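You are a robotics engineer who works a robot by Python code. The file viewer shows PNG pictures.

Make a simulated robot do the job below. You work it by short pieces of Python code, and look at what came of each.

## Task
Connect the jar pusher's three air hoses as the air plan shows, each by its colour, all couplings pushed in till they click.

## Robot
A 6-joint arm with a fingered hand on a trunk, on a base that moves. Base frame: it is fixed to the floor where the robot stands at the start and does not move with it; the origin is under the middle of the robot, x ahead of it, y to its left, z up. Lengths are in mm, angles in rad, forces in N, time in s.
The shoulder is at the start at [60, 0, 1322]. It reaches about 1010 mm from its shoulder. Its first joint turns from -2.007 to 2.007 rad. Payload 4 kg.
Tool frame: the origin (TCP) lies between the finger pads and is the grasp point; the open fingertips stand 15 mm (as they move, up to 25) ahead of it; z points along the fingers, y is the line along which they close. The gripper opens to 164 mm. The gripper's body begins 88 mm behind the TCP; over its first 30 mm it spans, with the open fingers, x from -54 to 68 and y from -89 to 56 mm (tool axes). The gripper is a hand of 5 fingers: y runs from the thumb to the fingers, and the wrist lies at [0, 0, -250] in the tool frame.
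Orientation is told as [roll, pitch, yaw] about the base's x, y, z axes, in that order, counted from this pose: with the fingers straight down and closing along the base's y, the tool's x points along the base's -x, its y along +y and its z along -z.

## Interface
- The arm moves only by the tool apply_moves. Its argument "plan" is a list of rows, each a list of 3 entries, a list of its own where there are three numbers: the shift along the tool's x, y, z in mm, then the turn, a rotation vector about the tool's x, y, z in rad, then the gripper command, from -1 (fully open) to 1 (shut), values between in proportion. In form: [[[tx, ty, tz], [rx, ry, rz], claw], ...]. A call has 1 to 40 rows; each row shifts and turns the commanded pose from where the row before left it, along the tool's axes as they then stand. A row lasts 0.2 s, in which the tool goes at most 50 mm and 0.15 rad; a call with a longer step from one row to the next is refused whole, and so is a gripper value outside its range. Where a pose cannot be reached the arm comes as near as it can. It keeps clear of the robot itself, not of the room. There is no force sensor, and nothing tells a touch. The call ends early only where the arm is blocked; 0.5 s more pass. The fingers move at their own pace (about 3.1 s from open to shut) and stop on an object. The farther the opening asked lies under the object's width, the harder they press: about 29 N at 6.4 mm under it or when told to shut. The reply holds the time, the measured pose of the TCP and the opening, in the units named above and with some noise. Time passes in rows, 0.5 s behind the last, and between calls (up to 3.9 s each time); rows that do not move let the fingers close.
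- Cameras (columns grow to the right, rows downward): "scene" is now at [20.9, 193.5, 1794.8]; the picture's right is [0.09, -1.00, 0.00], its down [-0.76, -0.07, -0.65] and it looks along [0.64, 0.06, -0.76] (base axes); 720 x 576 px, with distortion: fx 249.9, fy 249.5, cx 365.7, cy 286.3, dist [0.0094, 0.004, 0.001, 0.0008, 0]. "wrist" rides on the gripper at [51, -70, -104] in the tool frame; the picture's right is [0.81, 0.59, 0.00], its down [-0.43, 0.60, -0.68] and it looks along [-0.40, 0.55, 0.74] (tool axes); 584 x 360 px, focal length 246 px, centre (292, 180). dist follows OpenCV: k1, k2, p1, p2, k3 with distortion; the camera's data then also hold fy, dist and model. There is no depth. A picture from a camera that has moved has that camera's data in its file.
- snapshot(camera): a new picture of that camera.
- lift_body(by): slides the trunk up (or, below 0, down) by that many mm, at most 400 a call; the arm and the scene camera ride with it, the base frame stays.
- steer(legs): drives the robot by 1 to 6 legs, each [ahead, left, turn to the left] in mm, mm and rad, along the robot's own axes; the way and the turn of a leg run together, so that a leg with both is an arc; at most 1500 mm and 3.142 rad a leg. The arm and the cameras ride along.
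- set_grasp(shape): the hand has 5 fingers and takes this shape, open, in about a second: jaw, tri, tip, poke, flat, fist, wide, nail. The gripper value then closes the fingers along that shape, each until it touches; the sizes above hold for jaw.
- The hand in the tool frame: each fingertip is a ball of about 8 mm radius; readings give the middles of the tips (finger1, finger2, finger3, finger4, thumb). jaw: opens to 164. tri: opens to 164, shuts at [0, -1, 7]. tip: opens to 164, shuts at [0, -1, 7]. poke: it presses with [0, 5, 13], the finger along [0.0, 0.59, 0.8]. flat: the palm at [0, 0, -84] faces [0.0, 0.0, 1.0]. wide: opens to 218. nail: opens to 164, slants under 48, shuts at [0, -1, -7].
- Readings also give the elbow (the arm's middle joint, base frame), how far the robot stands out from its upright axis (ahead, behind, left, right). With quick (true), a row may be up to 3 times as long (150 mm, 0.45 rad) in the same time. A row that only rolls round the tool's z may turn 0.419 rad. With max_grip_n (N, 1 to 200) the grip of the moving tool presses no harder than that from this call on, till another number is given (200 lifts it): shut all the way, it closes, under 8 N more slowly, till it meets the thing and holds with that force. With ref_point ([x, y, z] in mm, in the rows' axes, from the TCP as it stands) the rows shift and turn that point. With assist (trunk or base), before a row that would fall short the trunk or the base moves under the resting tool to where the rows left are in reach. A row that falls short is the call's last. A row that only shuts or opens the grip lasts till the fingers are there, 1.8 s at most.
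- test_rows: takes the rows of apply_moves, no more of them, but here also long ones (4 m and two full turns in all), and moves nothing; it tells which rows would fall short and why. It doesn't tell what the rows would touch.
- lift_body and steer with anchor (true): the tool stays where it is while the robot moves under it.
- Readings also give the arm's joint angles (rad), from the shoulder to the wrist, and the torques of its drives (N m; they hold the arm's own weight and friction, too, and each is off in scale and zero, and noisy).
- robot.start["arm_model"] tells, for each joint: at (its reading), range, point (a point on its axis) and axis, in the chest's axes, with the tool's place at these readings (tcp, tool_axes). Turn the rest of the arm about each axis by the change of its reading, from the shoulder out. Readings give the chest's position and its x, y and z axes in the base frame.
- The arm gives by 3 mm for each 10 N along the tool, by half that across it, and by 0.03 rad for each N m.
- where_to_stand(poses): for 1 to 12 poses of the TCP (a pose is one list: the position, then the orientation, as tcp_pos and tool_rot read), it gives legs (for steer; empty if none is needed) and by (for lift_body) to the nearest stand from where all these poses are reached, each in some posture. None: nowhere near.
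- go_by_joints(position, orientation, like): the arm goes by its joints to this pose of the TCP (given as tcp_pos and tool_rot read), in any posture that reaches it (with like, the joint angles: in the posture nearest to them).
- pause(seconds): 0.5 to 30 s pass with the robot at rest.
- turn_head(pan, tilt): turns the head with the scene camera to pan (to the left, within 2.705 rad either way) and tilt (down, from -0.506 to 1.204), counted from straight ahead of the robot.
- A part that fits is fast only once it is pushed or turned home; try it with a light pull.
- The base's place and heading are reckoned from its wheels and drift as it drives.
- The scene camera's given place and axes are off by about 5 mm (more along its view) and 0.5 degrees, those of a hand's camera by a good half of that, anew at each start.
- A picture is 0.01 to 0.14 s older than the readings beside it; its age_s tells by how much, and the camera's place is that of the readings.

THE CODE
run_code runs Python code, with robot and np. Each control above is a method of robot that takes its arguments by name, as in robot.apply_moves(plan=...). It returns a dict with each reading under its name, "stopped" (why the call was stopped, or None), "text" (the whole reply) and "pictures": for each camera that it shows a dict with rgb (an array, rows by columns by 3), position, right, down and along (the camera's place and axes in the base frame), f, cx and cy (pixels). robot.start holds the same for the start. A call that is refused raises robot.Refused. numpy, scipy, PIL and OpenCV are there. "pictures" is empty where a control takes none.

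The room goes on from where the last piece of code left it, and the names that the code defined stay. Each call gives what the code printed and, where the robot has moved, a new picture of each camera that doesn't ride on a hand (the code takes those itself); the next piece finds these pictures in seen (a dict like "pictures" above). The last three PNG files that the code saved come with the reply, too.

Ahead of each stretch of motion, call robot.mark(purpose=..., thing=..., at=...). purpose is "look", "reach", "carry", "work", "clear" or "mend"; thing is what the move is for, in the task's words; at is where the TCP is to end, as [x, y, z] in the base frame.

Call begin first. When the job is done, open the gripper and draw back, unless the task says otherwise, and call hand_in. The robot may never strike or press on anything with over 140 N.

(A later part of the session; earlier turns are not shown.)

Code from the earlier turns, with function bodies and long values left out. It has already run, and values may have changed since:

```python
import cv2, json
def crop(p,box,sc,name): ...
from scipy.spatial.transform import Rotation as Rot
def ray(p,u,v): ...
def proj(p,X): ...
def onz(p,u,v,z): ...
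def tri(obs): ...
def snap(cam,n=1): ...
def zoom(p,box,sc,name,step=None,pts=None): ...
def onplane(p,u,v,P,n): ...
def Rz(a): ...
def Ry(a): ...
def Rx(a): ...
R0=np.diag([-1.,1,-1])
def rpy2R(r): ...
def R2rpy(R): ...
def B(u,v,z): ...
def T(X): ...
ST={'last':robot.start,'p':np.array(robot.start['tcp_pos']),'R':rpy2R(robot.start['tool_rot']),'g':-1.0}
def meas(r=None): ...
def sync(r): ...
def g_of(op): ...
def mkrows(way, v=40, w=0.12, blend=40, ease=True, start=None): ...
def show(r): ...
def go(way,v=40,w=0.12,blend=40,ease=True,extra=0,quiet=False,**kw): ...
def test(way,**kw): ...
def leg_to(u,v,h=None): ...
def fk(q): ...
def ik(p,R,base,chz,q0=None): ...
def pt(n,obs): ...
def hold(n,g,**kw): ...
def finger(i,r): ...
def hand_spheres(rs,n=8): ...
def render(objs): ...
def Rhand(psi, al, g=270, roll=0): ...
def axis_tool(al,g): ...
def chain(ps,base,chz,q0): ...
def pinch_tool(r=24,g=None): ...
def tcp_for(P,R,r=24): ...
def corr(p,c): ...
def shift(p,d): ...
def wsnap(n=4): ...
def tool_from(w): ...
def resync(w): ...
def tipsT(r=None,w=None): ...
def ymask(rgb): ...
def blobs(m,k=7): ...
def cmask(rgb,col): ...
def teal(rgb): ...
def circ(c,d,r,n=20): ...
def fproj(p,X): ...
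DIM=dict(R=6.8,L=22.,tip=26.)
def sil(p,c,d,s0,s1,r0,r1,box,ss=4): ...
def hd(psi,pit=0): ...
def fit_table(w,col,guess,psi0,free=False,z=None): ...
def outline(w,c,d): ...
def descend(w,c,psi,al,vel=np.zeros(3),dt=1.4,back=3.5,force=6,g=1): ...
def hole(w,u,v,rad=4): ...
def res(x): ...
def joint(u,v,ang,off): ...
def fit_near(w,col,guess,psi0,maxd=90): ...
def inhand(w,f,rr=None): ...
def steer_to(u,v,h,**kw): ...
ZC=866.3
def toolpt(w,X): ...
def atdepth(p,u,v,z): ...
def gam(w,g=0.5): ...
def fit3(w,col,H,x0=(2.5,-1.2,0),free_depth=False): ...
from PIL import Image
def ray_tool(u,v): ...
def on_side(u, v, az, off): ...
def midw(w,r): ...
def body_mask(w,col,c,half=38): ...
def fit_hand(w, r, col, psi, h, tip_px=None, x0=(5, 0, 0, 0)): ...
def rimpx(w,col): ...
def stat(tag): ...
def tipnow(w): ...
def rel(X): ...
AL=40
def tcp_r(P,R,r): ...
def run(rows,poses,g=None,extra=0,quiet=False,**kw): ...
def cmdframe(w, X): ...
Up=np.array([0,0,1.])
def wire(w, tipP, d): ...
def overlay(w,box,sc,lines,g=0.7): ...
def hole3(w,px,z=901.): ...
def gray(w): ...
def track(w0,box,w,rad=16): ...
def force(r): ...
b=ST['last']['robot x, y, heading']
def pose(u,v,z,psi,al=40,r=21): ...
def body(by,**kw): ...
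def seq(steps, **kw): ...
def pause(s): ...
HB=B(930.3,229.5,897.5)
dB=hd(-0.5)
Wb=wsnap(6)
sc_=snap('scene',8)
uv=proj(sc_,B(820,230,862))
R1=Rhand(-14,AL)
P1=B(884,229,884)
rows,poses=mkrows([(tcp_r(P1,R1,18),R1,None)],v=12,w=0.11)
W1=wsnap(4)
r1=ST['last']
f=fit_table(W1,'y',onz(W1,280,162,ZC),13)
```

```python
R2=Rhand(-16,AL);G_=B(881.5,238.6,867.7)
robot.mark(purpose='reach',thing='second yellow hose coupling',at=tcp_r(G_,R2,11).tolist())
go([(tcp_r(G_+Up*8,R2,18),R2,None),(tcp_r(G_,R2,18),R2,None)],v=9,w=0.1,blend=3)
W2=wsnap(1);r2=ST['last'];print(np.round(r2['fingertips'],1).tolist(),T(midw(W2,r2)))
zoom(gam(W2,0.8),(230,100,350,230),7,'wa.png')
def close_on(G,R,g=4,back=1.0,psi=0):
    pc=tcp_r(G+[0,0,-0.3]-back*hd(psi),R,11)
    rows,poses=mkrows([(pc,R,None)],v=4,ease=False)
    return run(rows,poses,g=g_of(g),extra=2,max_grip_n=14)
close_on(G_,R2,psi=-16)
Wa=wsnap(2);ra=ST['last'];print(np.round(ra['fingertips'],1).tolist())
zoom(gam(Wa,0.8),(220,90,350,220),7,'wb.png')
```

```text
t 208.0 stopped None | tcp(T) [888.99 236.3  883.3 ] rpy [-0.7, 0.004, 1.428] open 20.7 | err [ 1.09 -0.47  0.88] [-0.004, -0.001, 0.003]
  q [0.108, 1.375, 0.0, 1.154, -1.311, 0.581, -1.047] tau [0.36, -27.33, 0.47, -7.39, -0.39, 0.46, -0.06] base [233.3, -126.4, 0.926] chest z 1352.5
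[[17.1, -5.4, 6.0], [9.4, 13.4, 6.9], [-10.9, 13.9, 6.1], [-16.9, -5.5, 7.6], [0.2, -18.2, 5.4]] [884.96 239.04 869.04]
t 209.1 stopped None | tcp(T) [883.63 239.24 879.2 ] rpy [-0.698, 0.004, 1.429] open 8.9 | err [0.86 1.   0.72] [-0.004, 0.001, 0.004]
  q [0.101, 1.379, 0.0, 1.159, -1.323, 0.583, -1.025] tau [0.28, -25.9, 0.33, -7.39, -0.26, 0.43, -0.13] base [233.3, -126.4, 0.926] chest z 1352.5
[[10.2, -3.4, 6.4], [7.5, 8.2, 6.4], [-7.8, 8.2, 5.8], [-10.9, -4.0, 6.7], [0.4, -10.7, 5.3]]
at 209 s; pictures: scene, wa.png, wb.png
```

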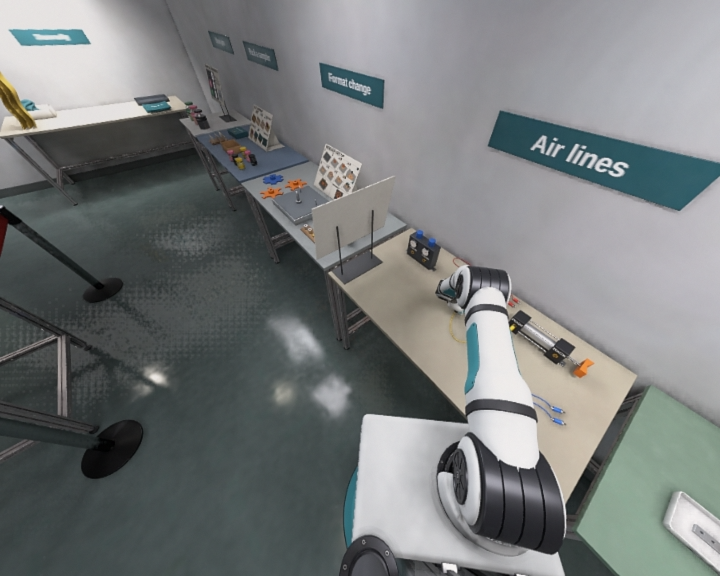

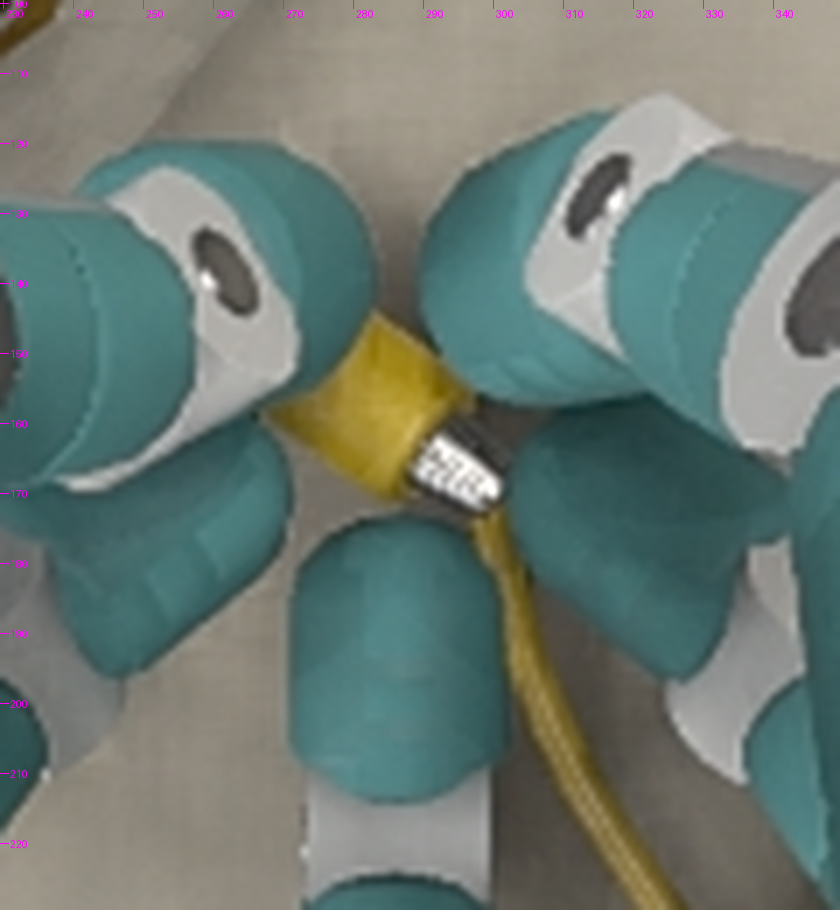

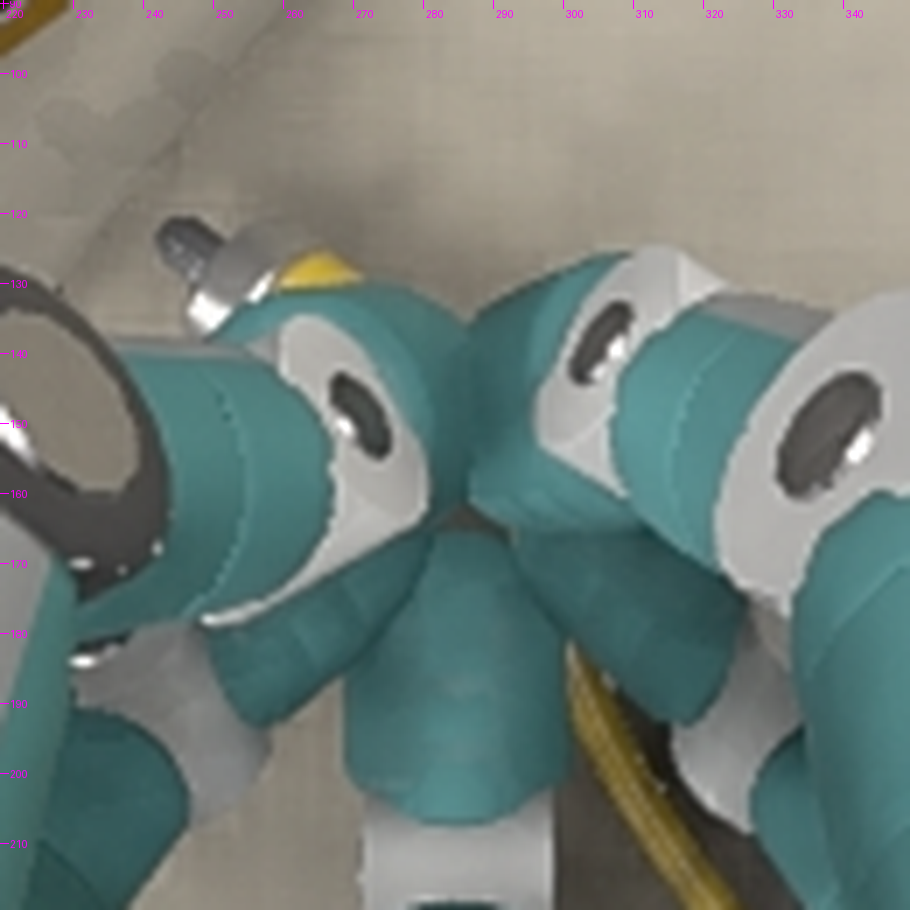

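```python
m=midw(Wa,ra);X=onz(Wa,242.2,122.2,ZC);v=X-m;print(T(m),T(X),'F %.1f L %.1f U %.1f'%(v@hd(-16),v@hd(74),v[2]),np.degrees(np.arctan2(v@hd(74),v@hd(-16))))
f=fit_table(W2,'y',onz(W2,280,155,ZC),14);print(T(f[0]),f[1:3])
tt=toolpt(Wa,X);print(tt)
OFF=29.5
RinB=Rhand(-0.5-OFF,AL)
ppre=HB-dB*8-RinB@tt+Up*1.5
print(chain([(ST['p'],ST['R']),(ppre,RinB),(ppre+dB*40,RinB)],b,1352.5,ST['last']['joint angles']))
robot.mark(purpose='carry',thing='second yellow hose coupling to valve port B',at=ppre.tolist())
go([(ST['p']-6*dB+Up*10,None,None),(ppre-dB*2,RinB,None),(ppre,RinB,None)],v=12,w=0.1,blend=8)
Wb=wsnap(6);rb=ST['last'];print(np.round(rb['fingertips'],1).tolist(),T(midw(Wb,rb)))
zoom(gam(Wb,0.8),(205,85,295,165),10,'wb.png',pts=fproj(Wb,tipnow(Wb)))
```

```text
[883.88 239.7  869.35] [930.72 244.72 866.3 ] F 43.6 L 17.7 U -3.0 22.117654063167386
[904.29 238.55 866.3 ] (np.float64(7.23419764954465), np.float64(158.2))
[-17.75 -23.28  36.56]
[([0.06, 1.37, 0.0, 1.06, -1.06, 0.78, -1.08], 'minlim', 0.64, 'jump', 0.04, 'err', 0, 'elbow', [520.0, 121.0, 1385.0], 'wrist', [738.0, 315.0, 1104.0]), ([0.1, 1.46, 0.0, 0.86, -0.98, 0.81, -1.23], 'minlim', 0.6, 'jump', 0.02, 'err', 0, 'elbow', [531.0, 111.0, 1352.0], 'wrist', [778.0, 315.0, 1104.0])]
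t 210.8 stopped None | tcp(T) [879.36 234.46 912.8 ] rpy [-0.701, 0.004, 1.182] open 4.0 | err [ 1.73 -0.41  0.76] [-0.005, -0.001, 0.002]
  q [0.073, 1.361, 0.0, 1.077, -1.063, 0.773, -1.073] tau [-0.31, -27.67, 0.51, -8.46, -0.66, 0.48, -0.05] base [233.3, -126.4, 0.926] chest z 1353.4
[[11.1, -4.4, 7.4], [8.0, 9.9, 7.8], [-7.8, 9.6, 6.6], [-11.8, -2.4, 8.0], [0.2, -12.6, 7.7]] [878.04 235.85 900.03]
at 212 s; pictures: scene, wb.png
```

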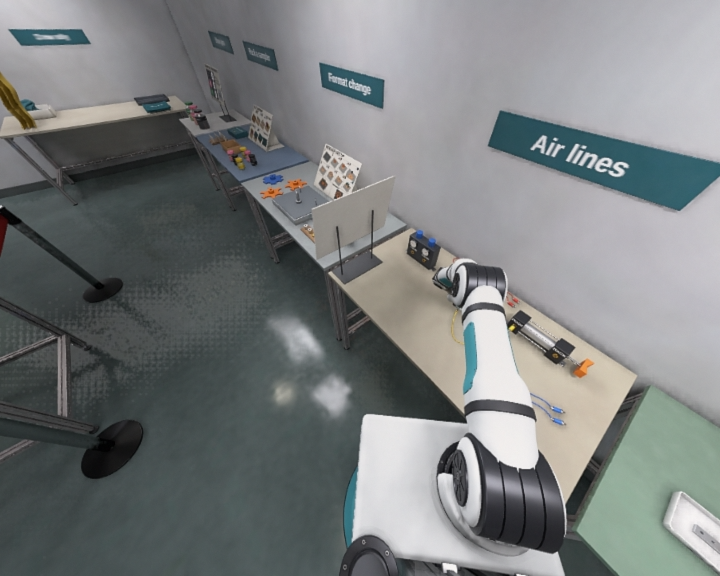

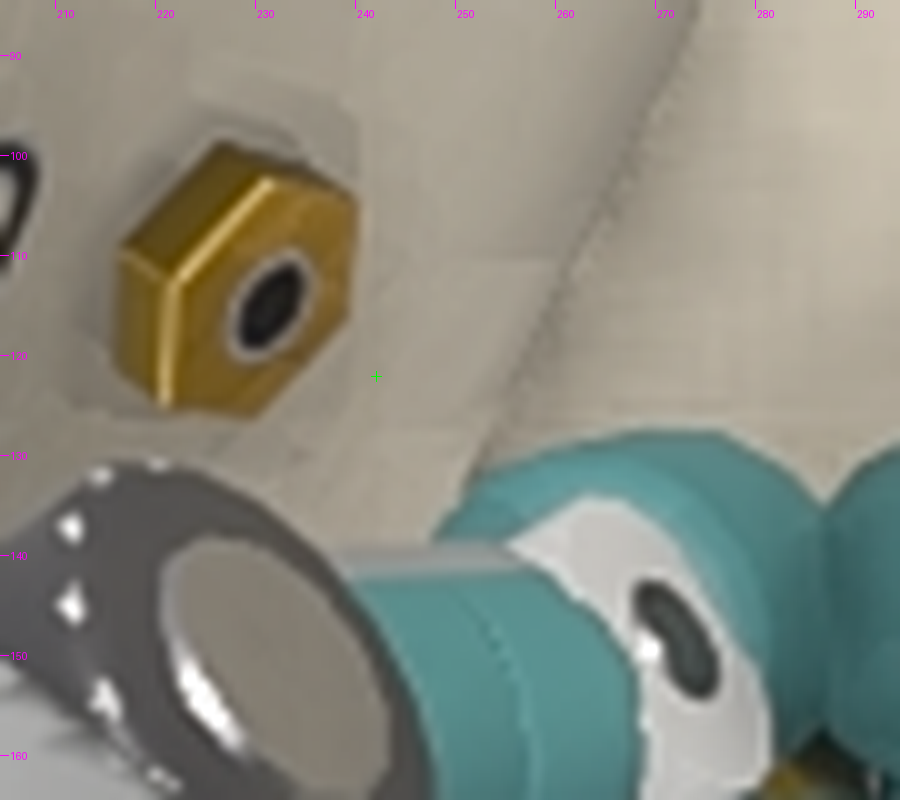

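```python
Wb=wsnap(4);rb=ST['last']
zoom(gam(Wb,0.8),(190,80,390,300),4,'wb.png')
sc_=snap('scene',8);uv=proj(sc_,B(860,230,880));zoom(sc_,(uv[0]-40,uv[1]-40,uv[0]+40,uv[1]+40),11,'wa.png',pts=proj(sc_,[HB]))
r=robot.snapshot(camera='wrist');print({k:v for k,v in r.items() if k not in('pictures','text')})
```

```text
{'stopped': None, 'taken': ''}
at 212 s; pictures: wb.png, wa.png
```

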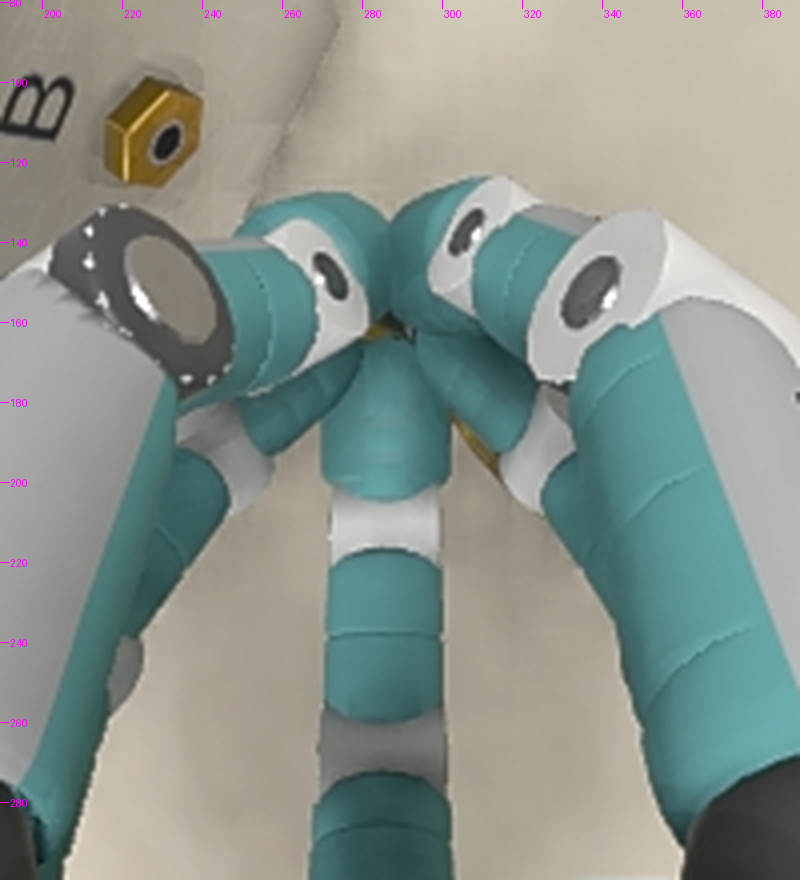

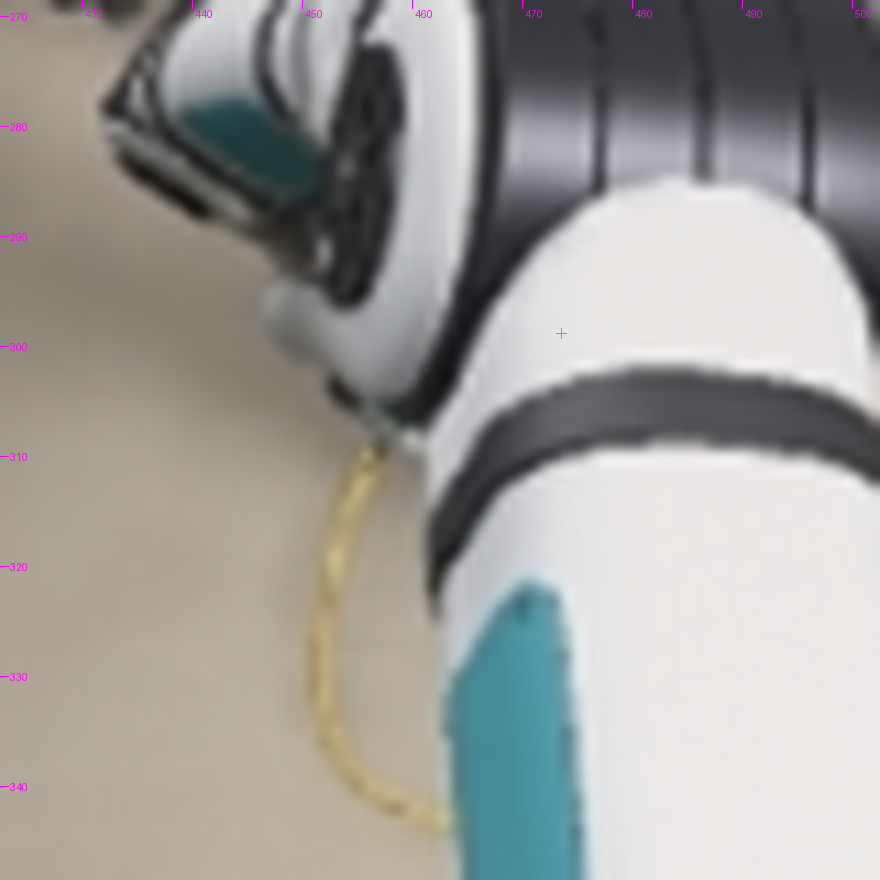

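```python
R2=Rhand(-22,AL);G_=B(886,240,869.0)
robot.mark(purpose='mend',thing='second yellow hose coupling',at=tcp_r(G_,R2,11).tolist())
go([(tcp_r(G_-dB*4+Up*6,R2,11),R2,None),(tcp_r(G_,R2,11),R2,None)],v=11,w=0.1,blend=4)
Wa=wsnap(2);ra=ST['last'];print(np.round(ra['fingertips'],1).tolist(),T(midw(Wa,ra)))
zoom(gam(Wa,0.8),(205,80,350,220),6,'wb.png')
```

```text
t 213.2 stopped None | tcp(T) [889.39 240.08 880.8 ] rpy [-0.703, 0.003, 1.316] open 3.8 | err [1.24 0.95 0.72] [-0.004, -0.004, -0.004]
  q [0.091, 1.422, 0.0, 1.052, -1.176, 0.672, -1.084] tau [0.24, -26.69, 0.41, -8.02, -0.44, 0.28, -0.07] base [233.3, -126.4, 0.926] chest z 1353.4
[[11.3, -4.4, 7.4], [6.6, 9.1, 7.5], [-6.1, 8.3, 6.7], [-12.1, -3.9, 7.5], [-0.1, -11.8, 8.2]] [888.44 240.02 870.62]
at 213 s; pictures: scene, wb.png
```

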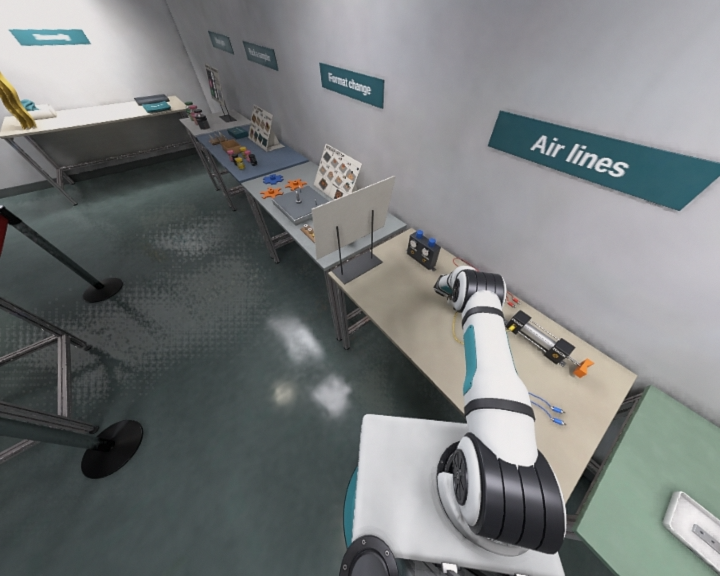

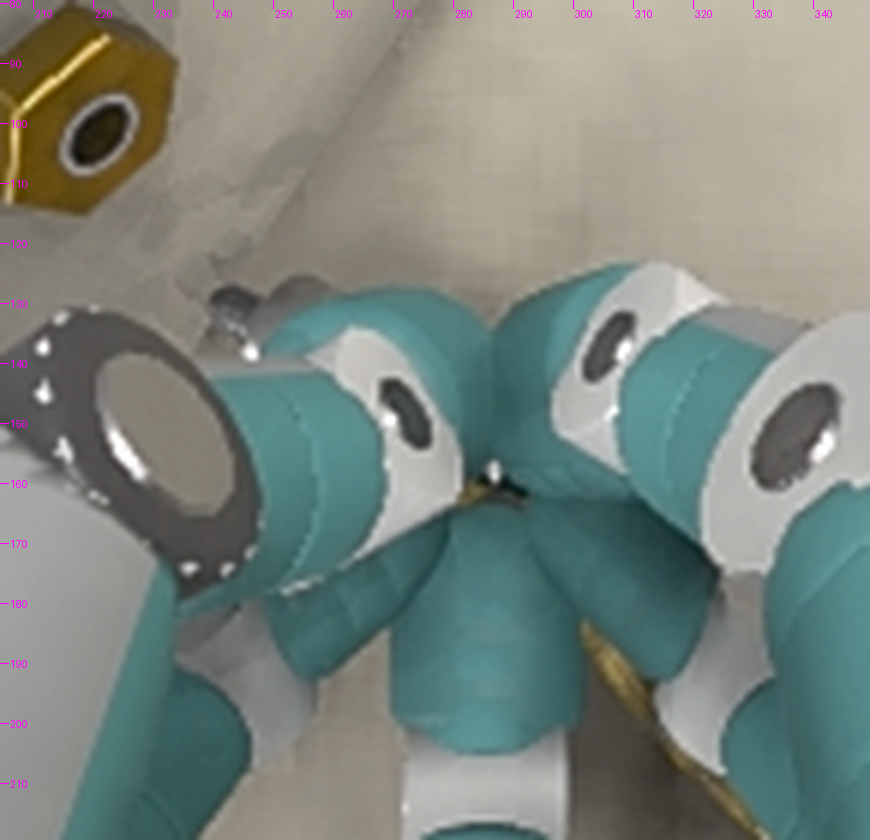

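```python
X=onz(Wa,239.6,129.8,ZC);print(T(X))
R1=Rhand(6,AL);P1=B(891,236,882)
robot.mark(purpose='reach',thing='second yellow hose coupling',at=tcp_r(P1,R1,21).tolist())
Pn=ST['p']+ST['R']@np.array([0,0.809*11,7.])
rows,poses=mkrows([(tcp_r(Pn+Up*10,Rhand(-19,AL),19),Rhand(-19,AL),None),(tcp_r(P1,R1,21),R1,None)],v=12,w=0.12,blend=4)
run(rows,poses,g=g_of(26),max_grip_n=6)
W1=wsnap(4);r1=ST['last'];print(np.round(r1['fingertips'],1).tolist(),T(midw(W1,r1)))
f=fit_table(W1,'y',B(912,243,ZC),10);print(T(f[0]),f[1:3],inhand(W1,f))
Image.fromarray(overlay(W1,(240,100,350,230),7,wire(W1,f[0]+hd(f[1])*25.8,hd(f[1])))).save('wb.png')
```

```text
[935.42 246.07 866.3 ]
t 215.1 stopped None | tcp(T) [901.91 237.09 898.2 ] rpy [-0.695, 0.004, 1.807] open 26.4 | err [ 2.44  0.2  -0.08] [-0.005, 0.002, -0.002]
  q [0.197, 1.272, 0.0, 1.335, -1.871, 0.325, -0.862] tau [-0.3, -26.84, 0.49, -7.93, -0.19, 0.61, -0.03] base [233.3, -126.4, 0.926] chest z 1353.4
[[20.1, -6.4, 7.6], [13.7, 16.5, 7.1], [-12.7, 17.3, 6.3], [-20.6, -6.6, 6.3], [-0.6, -20.7, 6.7]] [894.96 236.38 883.72]
[947.75 247.86 866.3 ] (np.float64(-56.28847263857064), np.float64(206.7)) {'ahead_of_rear': -9.1, 'left': 50.3, 'tipz': 883.7}
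at 216 s; pictures: scene, wb.png
```

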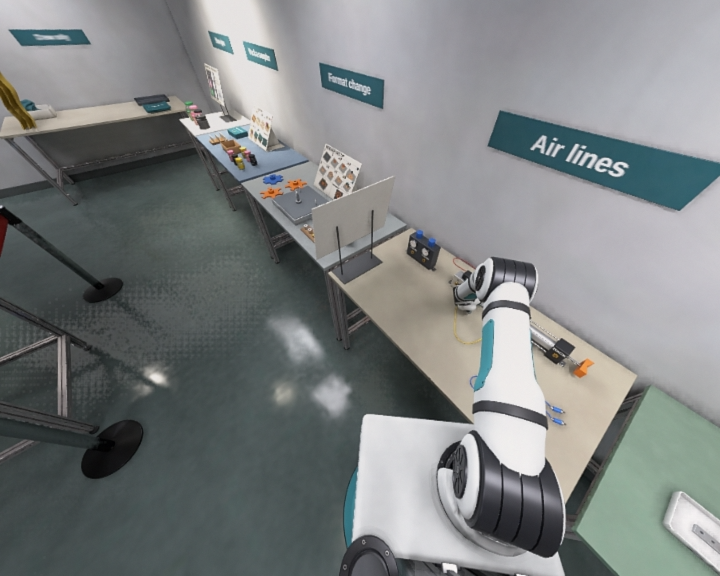

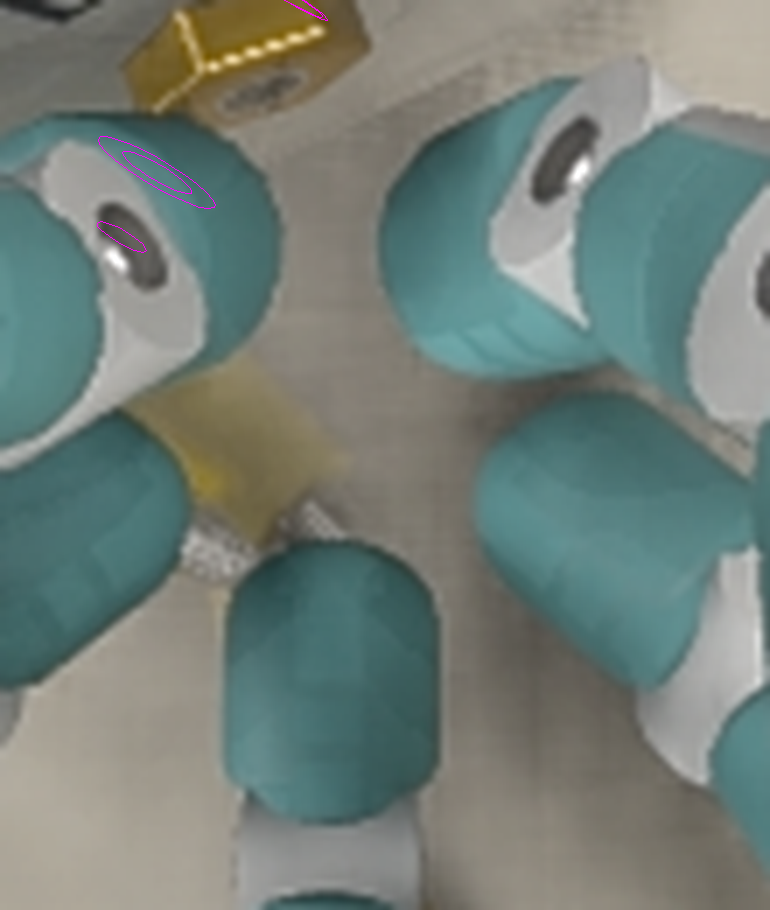

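```python
W1=wsnap(1);W1b=wsnap(1)
a=np.hstack([gam(W1,.8)[80:300,170:350],gam(W1b,.8)[80:300,170:350]])
Image.fromarray(a).resize((360*4,220*4),Image.LANCZOS).save('wb.png')
sc_=snap('scene',4);uv=proj(sc_,B(820,230,862));zoom(sc_,(uv[0]-50,uv[1]-50,uv[0]+70,uv[1]+40),9,'wa.png',pts=proj(sc_,[B(u,v,862) for u in (700,800,900) for v in (100,200,300)]))
```

```text
at 221 s; pictures: wb.png, wa.png
```

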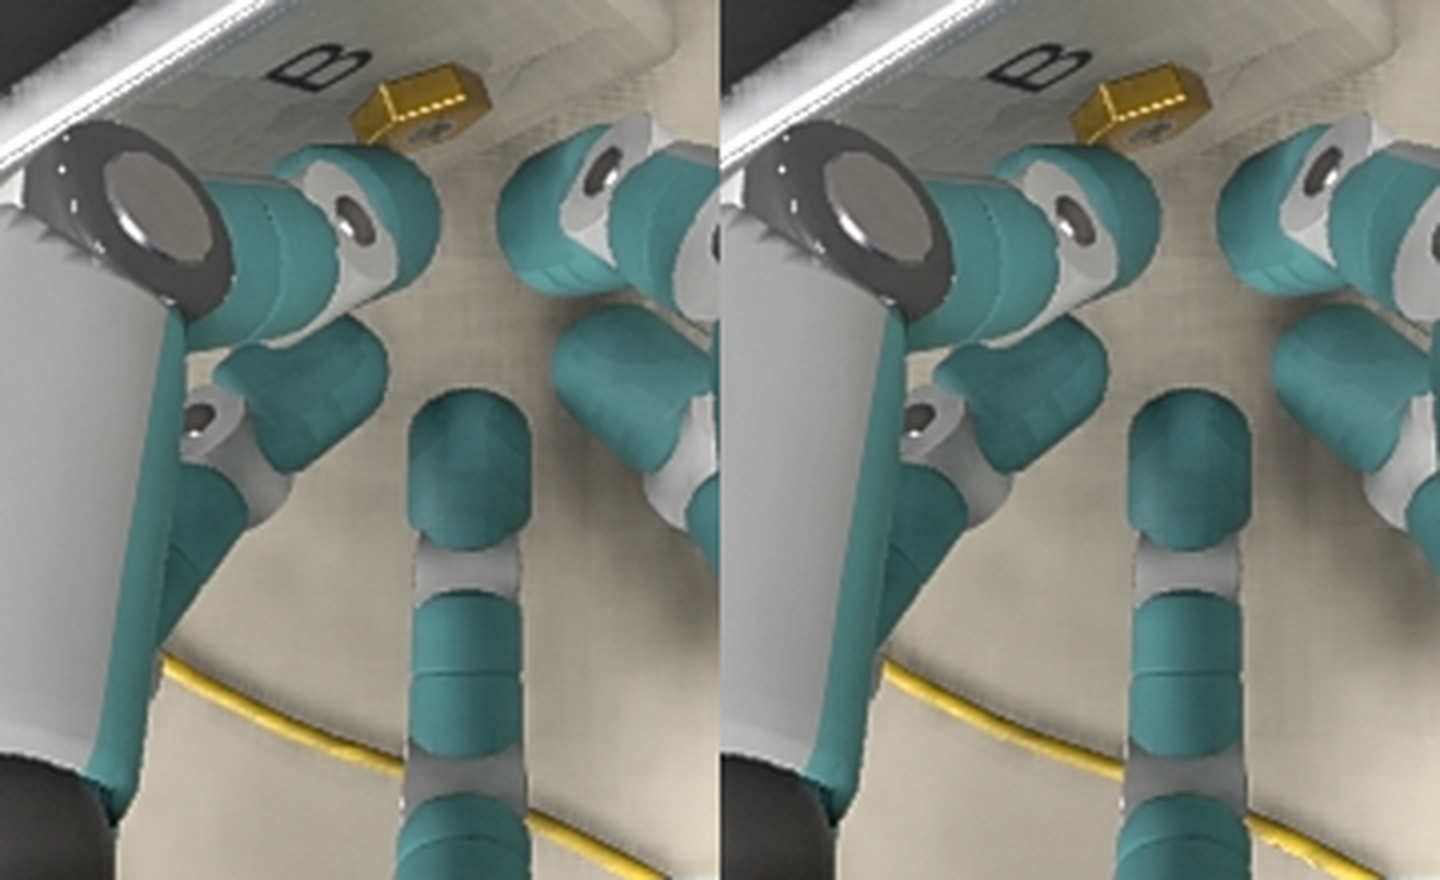

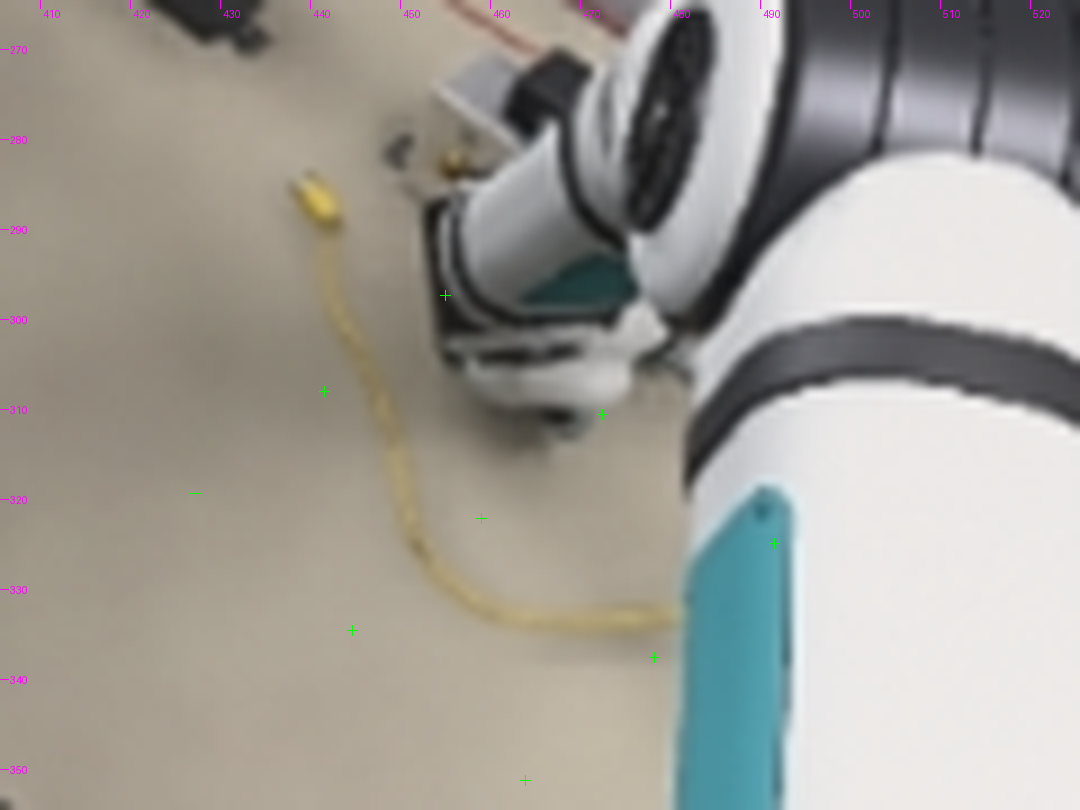

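```python
import time
sc_=snap('scene',8)
zoom(sc_,(428,275,458,305),30,'wa.png')
m=cmask(sc_['rgb'],'y');sub=sc_['rgb'][280:294,434:447].astype(float);wt=np.clip((sub[...,0]+sub[...,1])/2-sub[...,2]-45,0,None)
ys,xs=np.mgrid[280:294,434:447];c=np.array([(wt*xs).sum(),(wt*ys).sum()])/wt.sum();print(c,T(onz(sc_,*c,ZC)))
for px in [(438.2,284.6),(442.7,289.6),(441.7,292),(443,299),(447,307)]: print(px,T(onz(sc_,*px,ZC)).round(0))
b=ST['last']['robot x, y, heading']
for chz in [1353,1280,1220]:
  for psi in [65,80]:
    p_,R_=pose(895,385,868,psi)
    q,e,l,pts=ik(p_,R_,b,chz,[0.2,1.5,0,0.7,-1.8,-0.7,-1.9]);print(chz,psi,q.round(2),e,l,T(pts[3]).round(),T(pts[5]).round())
```

```text
[434.   283.08] [888.23 423.61 866.3 ]
(438.2, 284.6) [897. 403. 866.]
(442.7, 289.6) [889. 368. 866.]
(441.7, 292) [873. 361. 866.]
(443, 299) [844. 329. 866.]
(447, 307) [821. 286. 866.]
1353 65 [ 0.23  1.56  0.    0.75 -2.1  -0.42 -1.46] 0.0 0.71 [ 555.   73. 1318.] [ 831.  247. 1076.]
1353 80 [ 0.27  1.74  0.    0.39 -2.29 -0.72 -1.45] 0.0 0.35 [ 552.   55. 1256.] [ 869.  235. 1076.]
1280 65 [ 0.23  1.36  0.    0.95 -2.11 -0.42 -1.45] 0.0 0.76 [ 555.   73. 1318.] [ 831.  247. 1076.]
1280 80 [ 0.27  1.46  0.    0.74 -2.23 -0.67 -1.54] 0.0 0.64 [ 564.   61. 1281.] [ 869.  235. 1076.]
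1220 65 [ 0.23  1.22  0.    1.05 -2.17 -0.44 -1.38] 0.0 0.69 [ 548.   69. 1306.] [ 831.  247. 1076.]
1220 80 [ 0.27  1.31  0.    0.87 -2.25 -0.69 -1.51] 0.0 0.62 [ 561.   59. 1274.] [ 869.  235. 1076.]
at 226 s; pictures: wa.png
```

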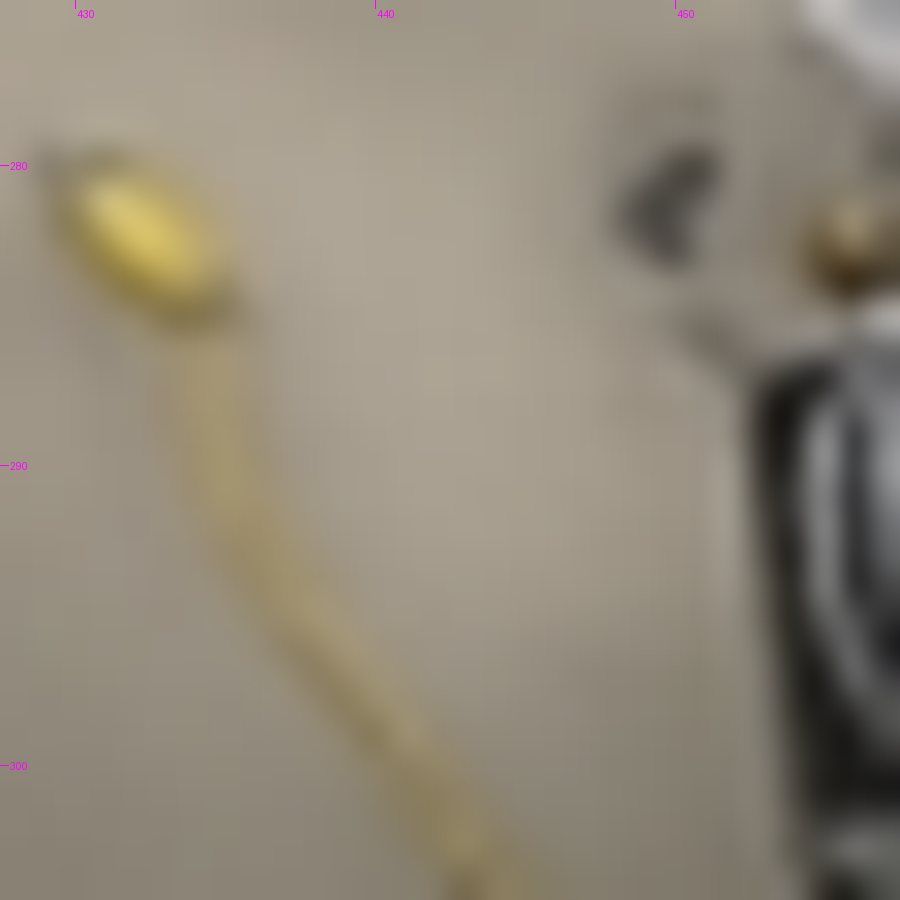

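```python
def R2rpy(R): return Rot.from_matrix(R@R0.T).as_euler('xyz')
def gojoint(p,R,q):
    r=robot.go_by_joints(position=[float(x) for x in p],orientation=[float(x) for x in R2rpy(R)],like=[float(x) for x in q]);ST['last']=r;ST['p'],ST['R']=np.array(p),R;show(r);return r
def colness(rgb,col):
    a=rgb.astype(np.float32);r,g,b_=a[...,0],a[...,1],a[...,2]
    return {'y':(r+g)/2-b_,'r':r-(g+b_)/2,'b':b_-(r+g)/2}[col]
def scene_blob(s,col,guess,rad=80,ok=lambda X:True):
    y=cv2.GaussianBlur(colness(s['rgb'],col),(0,0),1.2);c=proj(s,guess);best=None
    x0,y0=int(c[0])-30,int(c[1])-30;sub=y[y0:y0+60,x0:x0+60]
    for k in np.argsort(-sub.ravel())[:300]:
        iy,ix=divmod(k,60);X=onz(s,x0+ix,y0+iy,ZC)
        if np.linalg.norm(X-guess)<rad and ok(T(X)):
            ys,xs=np.mgrid[y0+iy-3:y0+iy+4,x0+ix-3:x0+ix+4];wt=np.clip(y[ys,xs]-0.7*sub[iy,ix],0,None)
            return onz(s,(wt*xs).sum()/wt.sum(),(wt*ys).sum()/wt.sum(),ZC),float(sub[iy,ix])
def relhand(w,f,r):
    p,R=tool_from(w);mid=p+R@np.array([0,0.809*r,7.]);d=hd(f[1]);rim=f[0]-d*DIM['L']/2
    return float((mid-rim)@d),float((rim-mid)@hd(f[1]+90)),float(mid[2])
def psi_now():
    v=T(ST['R']@np.array([0,-1.,1]));return float(np.degrees(np.arctan2(v[1],v[0])))
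def pinch_now(r): return ST['p']+ST['R']@np.array([0,0.809*r,7.])
def look2(col,guess,psi,maxd=60,dt=0.5):
    t0=ST['last']['time_s'];w1=wsnap(1);r=robot.pause(seconds=dt);w2=wsnap(1);tw=time.time();ST['last']=r
    w1=dict(w2,rgb=w1['rgb'])
    f2=fit_near(w2,col,guess,psi,maxd)
    if f2 is None: return w2,None,None,tw
    f1=fit_table(w1,col,f2[0],f2[1]);dt_=max(r['time_s']-t0,0.5)
    vel=(f2[0]-f1[0])/dt_
    if np.linalg.norm(vel)<0.8: vel*=0
    return w2,f2,vel,tw
def catch(col,guess,psi,S0=-3.8,zb=867.8):
    w,f,vel,tw=look2(col,guess,psi);CL.append(w)
    if f is None or f[2]>90: print('not seen',f);return False
    print('seen',T(f[0]).round(1),round(f[1],1),f[2],'vel',T(vel).round(1))
    R=Rhand(f[1],AL);G=cmdframe(w,f[0])-hd(f[1])*(DIM['L']/2-S0+1.0)+vel*(time.time()-tw+1.9);G[2]=zb
    robot.mark(purpose='reach',thing=THING,at=tcp_r(G,R,23.5).tolist())
    go([(tcp_r(G+Up*12-hd(f[1])*3,R,23.5),R,None),(tcp_r(G,R,23.5),R,None)],v=16,w=0.13,blend=6,quiet=True)
    for it in range(3):
        t0=time.time();w=wsnap(1);CL.append(w);g_=pinch_now(23.5)+hd(psi_now())*15;g_[2]=ZC
        f=fit_table(w,col,g_,psi_now());s,l,z=relhand(w,f,23.5);dy=f[1]-psi_now();print('landed s %.1f left %.1f z %.1f yaw %.1f cost %.0f'%(s,l,z,dy,f[2]))
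        if f[2]>90 or abs(l)>14 or abs(s)>25: return False
        if -4.9<s<-2.3 and abs(l)<1.8 and abs(dy)<9: break
        if it==2: break
        R=Rhand(f[1],AL);P0=pinch_now(23.5);G=P0+hd(f[1])*(S0-s)+hd(f[1]+90)*l
        if it==0: G=G+vel*0.6
        lift=3 if abs(l)<3.5 else 10
        go([(tcp_r(P0+Up*lift,ST['R'],23.5),None,None),(tcp_r(G+Up*lift,R,23.5),R,None),(tcp_r(G,R,23.5),R,None)],v=10,w=0.13,blend=1.5,ease=False,quiet=True)
    hold(1,g_of(22),max_grip_n=8)
    w=wsnap(1);CL.append(w);print(np.round(ST['last']['fingertips'],1).tolist())
    return True
THING='second yellow hose coupling';CL=[]
robot.mark(purpose='mend',thing=THING,at=(ST['p']+B(-92,0,120)).tolist())
rows,poses=mkrows([(ST['p']+B(-30,0,25),None,None),(ST['p']+B(-92,0,120),None,None)],v=45,blend=20)
run(rows,poses,g=g_of(31),quiet=True)
steer_to(300,-25,0.793)
s=snap('scene',1);sb=scene_blob(s,'y',B(868,475,ZC),90,lambda X:X[0]<925);print(sb and (T(sb[0]),sb[1]))
if sb and sb[1]>55:
    psi=float(np.clip(75+0.22*(T(sb[0])[1]-385),70,120));c=sb[0]+hd(psi)*10
    R=Rhand(psi,AL);pl=tcp_r(c-hd(psi)*70+Up*36,R,23.5)
    r=ST['last'];q,e,l,pts=ik(pl,R,r['robot x, y, heading'],r['chest position'][2],[0.2,1.3,0,1.0,-1.7,-0.9,-1.9]);print(psi,q.round(2),e,l)
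    if e<1 and l>0.08:
        robot.mark(purpose='reach',thing=THING,at=pl.tolist())
        gojoint(pl,R,q)
        print(catch('y',c,psi))
if CL:
    Image.fromarray(CL[0]['rgb']).resize((1168,720),Image.LANCZOS).save('w.png')
    a=np.hstack([gam(x_,.8)[95:215,250:340] for x_ in CL[1:] or CL]);k=min(7,1500//a.shape[1]);Image.fromarray(a).resize((a.shape[1]*k,a.shape[0]*k),Image.LANCZOS).save('wb.png')
```

```text
t 229.6 stopped None | tcp(T) [ 893.35  365.46 1019.6 ] rpy [-0.694, 0.004, 1.804] open 30.2 | err [2.08 2.17 1.32] [-0.005, 0.003, -0.005]
  q [0.094, 0.864, 0.0, 1.801, -1.887, 0.391, -0.75] tau [-0.17, -23.92, 0.39, -7.1, -0.28, 0.78, -0.08] base [299.6, 10.0, 0.926] chest z 1353.0
  base(T) [298.28 -29.82   0.  ] 0.793
(array([867.88, 463.58, 866.3 ]), 70.25068664550781)
92.28848786891002 [ 0.37  1.22  0.    1.37 -1.88 -0.68 -2.26] 0.0 0.74
t 233.1 stopped None | tcp(T) [869.14 413.7  919.9 ] rpy [-0.701, -0.001, -2.966] open 30.2 | err [-0.74  0.01  0.02] [0.003, 0.001, 0.003]
  q [0.379, 1.215, 0.0, 1.393, -1.871, -0.679, -2.288] tau [-0.52, -26.9, 0.5, -7.09, 0.58, -0.49, -0.17] base [299.7, 10.0, 0.926] chest z 1354.1
seen [861.  470.6 866.3] 99.6 26.7 vel [0. 0. 0.]
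landed s -5.6 left -1.1 z 870.6 yaw 1.2 cost 18
landed s -5.0 left -0.9 z 868.5 yaw 1.1 cost 16
landed s -4.6 left -0.3 z 868.9 yaw 1.4 cost 22
t 238.1 stopped None | tcp(T) [861.67 468.77 884.8 ] rpy [-0.694, -0.003, -2.8] open 24.1 | err [-0.04  0.9  -0.58] [-0.005, 0.001, -0.0]
  q [0.305, 1.386, 0.0, 1.115, -2.046, -0.766, -2.162] tau [-0.4, -27.79, 0.3, -8.1, 0.62, -0.49, -0.1] base [299.7, 10.1, 0.926] chest z 1354.1
[[11.7, -4.4, 3.1], [10.3, 10.0, 4.5], [-10.2, 11.8, 3.8], [-13.0, -3.9, 2.7], [-0.2, -14.7, 3.6]]
True
at 238 s; pictures: scene, w.png, wb.png
```

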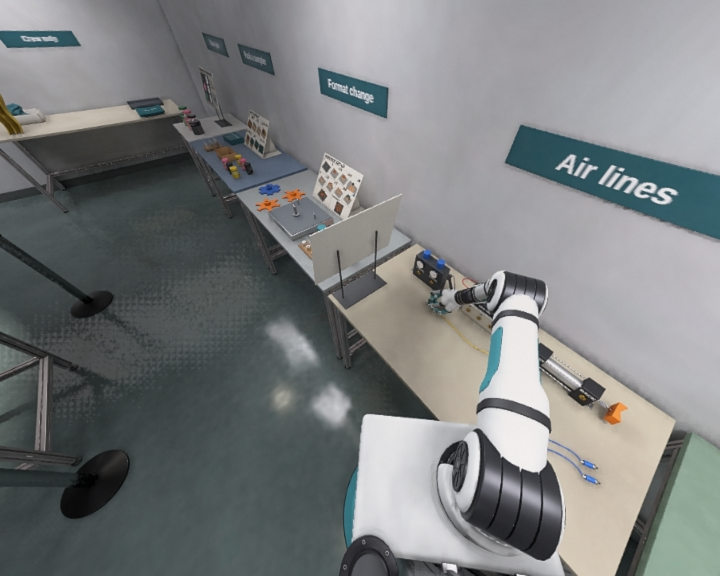

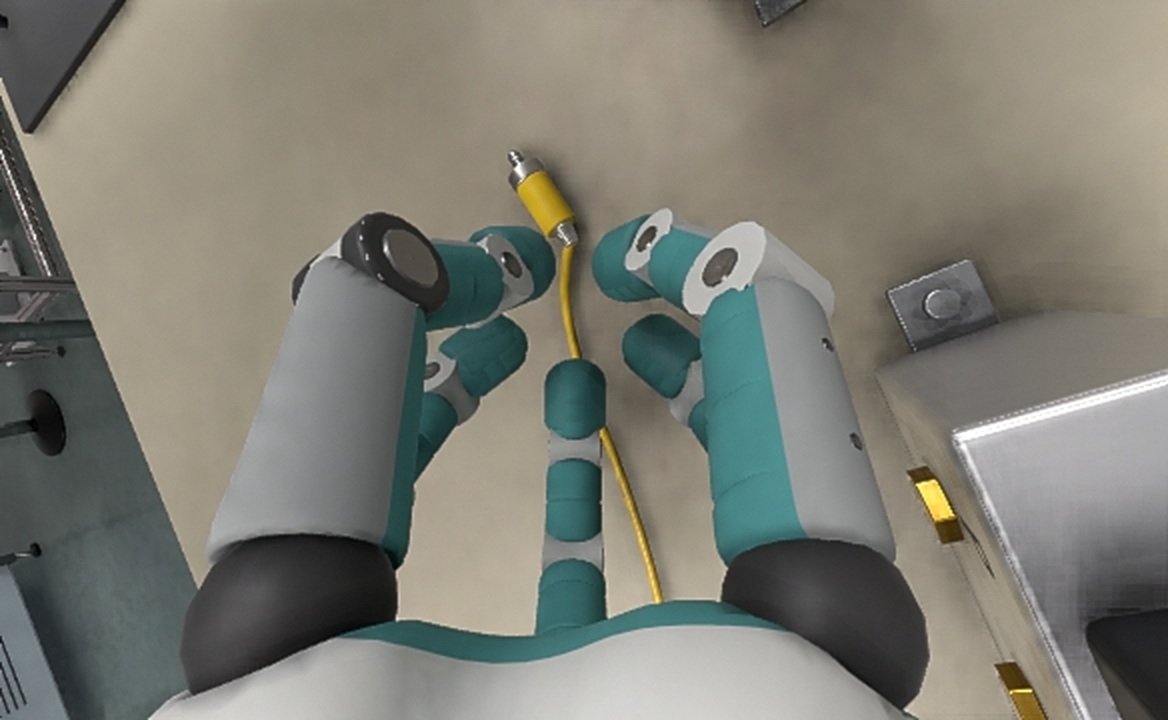

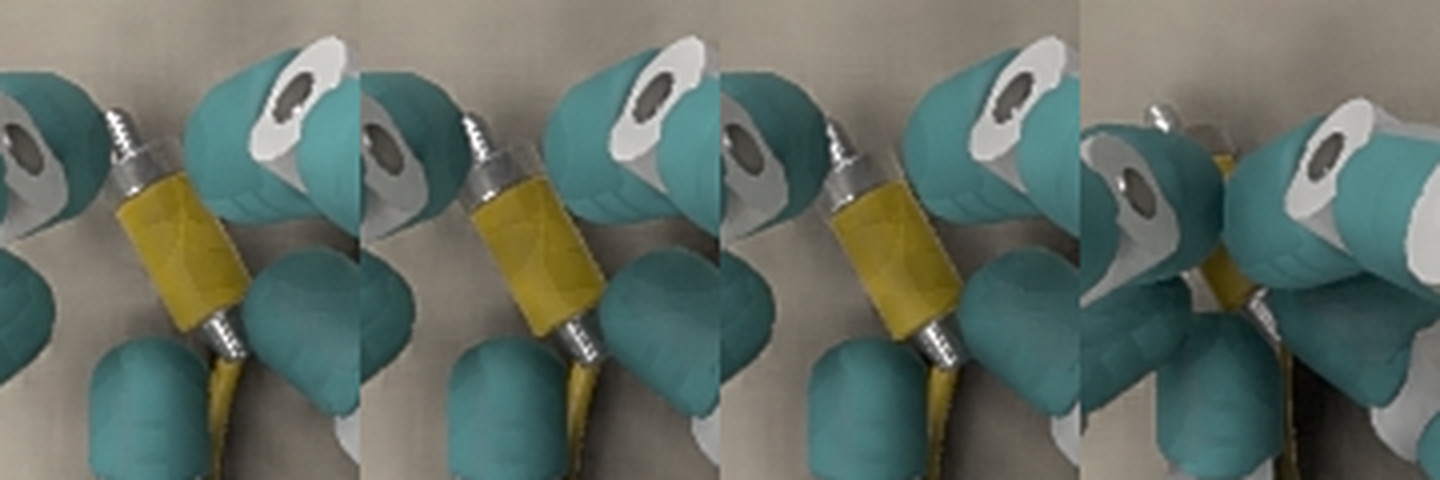

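```python
w0=wsnap(1)
pause(1.2)
Wa=wsnap(3);ra=ST['last'];print(np.round(ra['fingertips'],1).tolist())
f=fit_table(Wa,'y',B(861,470,ZC),100);print(T(f[0]),f[1:3],relhand(Wa,f,19),psi_now())
a=np.hstack([gam(x_,.8)[95:235,250:340] for x_ in (CL[-1],w0,Wa)]);Image.fromarray(a).resize((a.shape[1]*5,a.shape[0]*5),Image.LANCZOS).save('wb.png')
```

```text
t 240.2 stopped None | tcp(T) [861.67 468.77 884.8 ] rpy [-0.694, -0.003, -2.8] open 21.3 | err [-0.04  0.9  -0.58] [-0.005, 0.001, -0.0]
  q [0.305, 1.386, 0.0, 1.115, -2.046, -0.766, -2.162] tau [-0.11, -27.42, 0.54, -7.89, 0.6, -0.49, -0.1] base [299.7, 10.0, 0.926] chest z 1354.1
[[18.3, -5.8, 7.6], [11.7, 16.3, 7.4], [-11.4, 14.2, 6.7], [-17.1, -6.6, 5.6], [-0.4, -18.8, 7.5]]
[860.24 478.23 866.3 ] (np.float64(104.08762884849094), np.float64(28.7)) (-5.250232051433004, -0.038168421514437556, 870.9760630292319) 101.95813438794171
at 240 s; pictures: scene, wb.png
```

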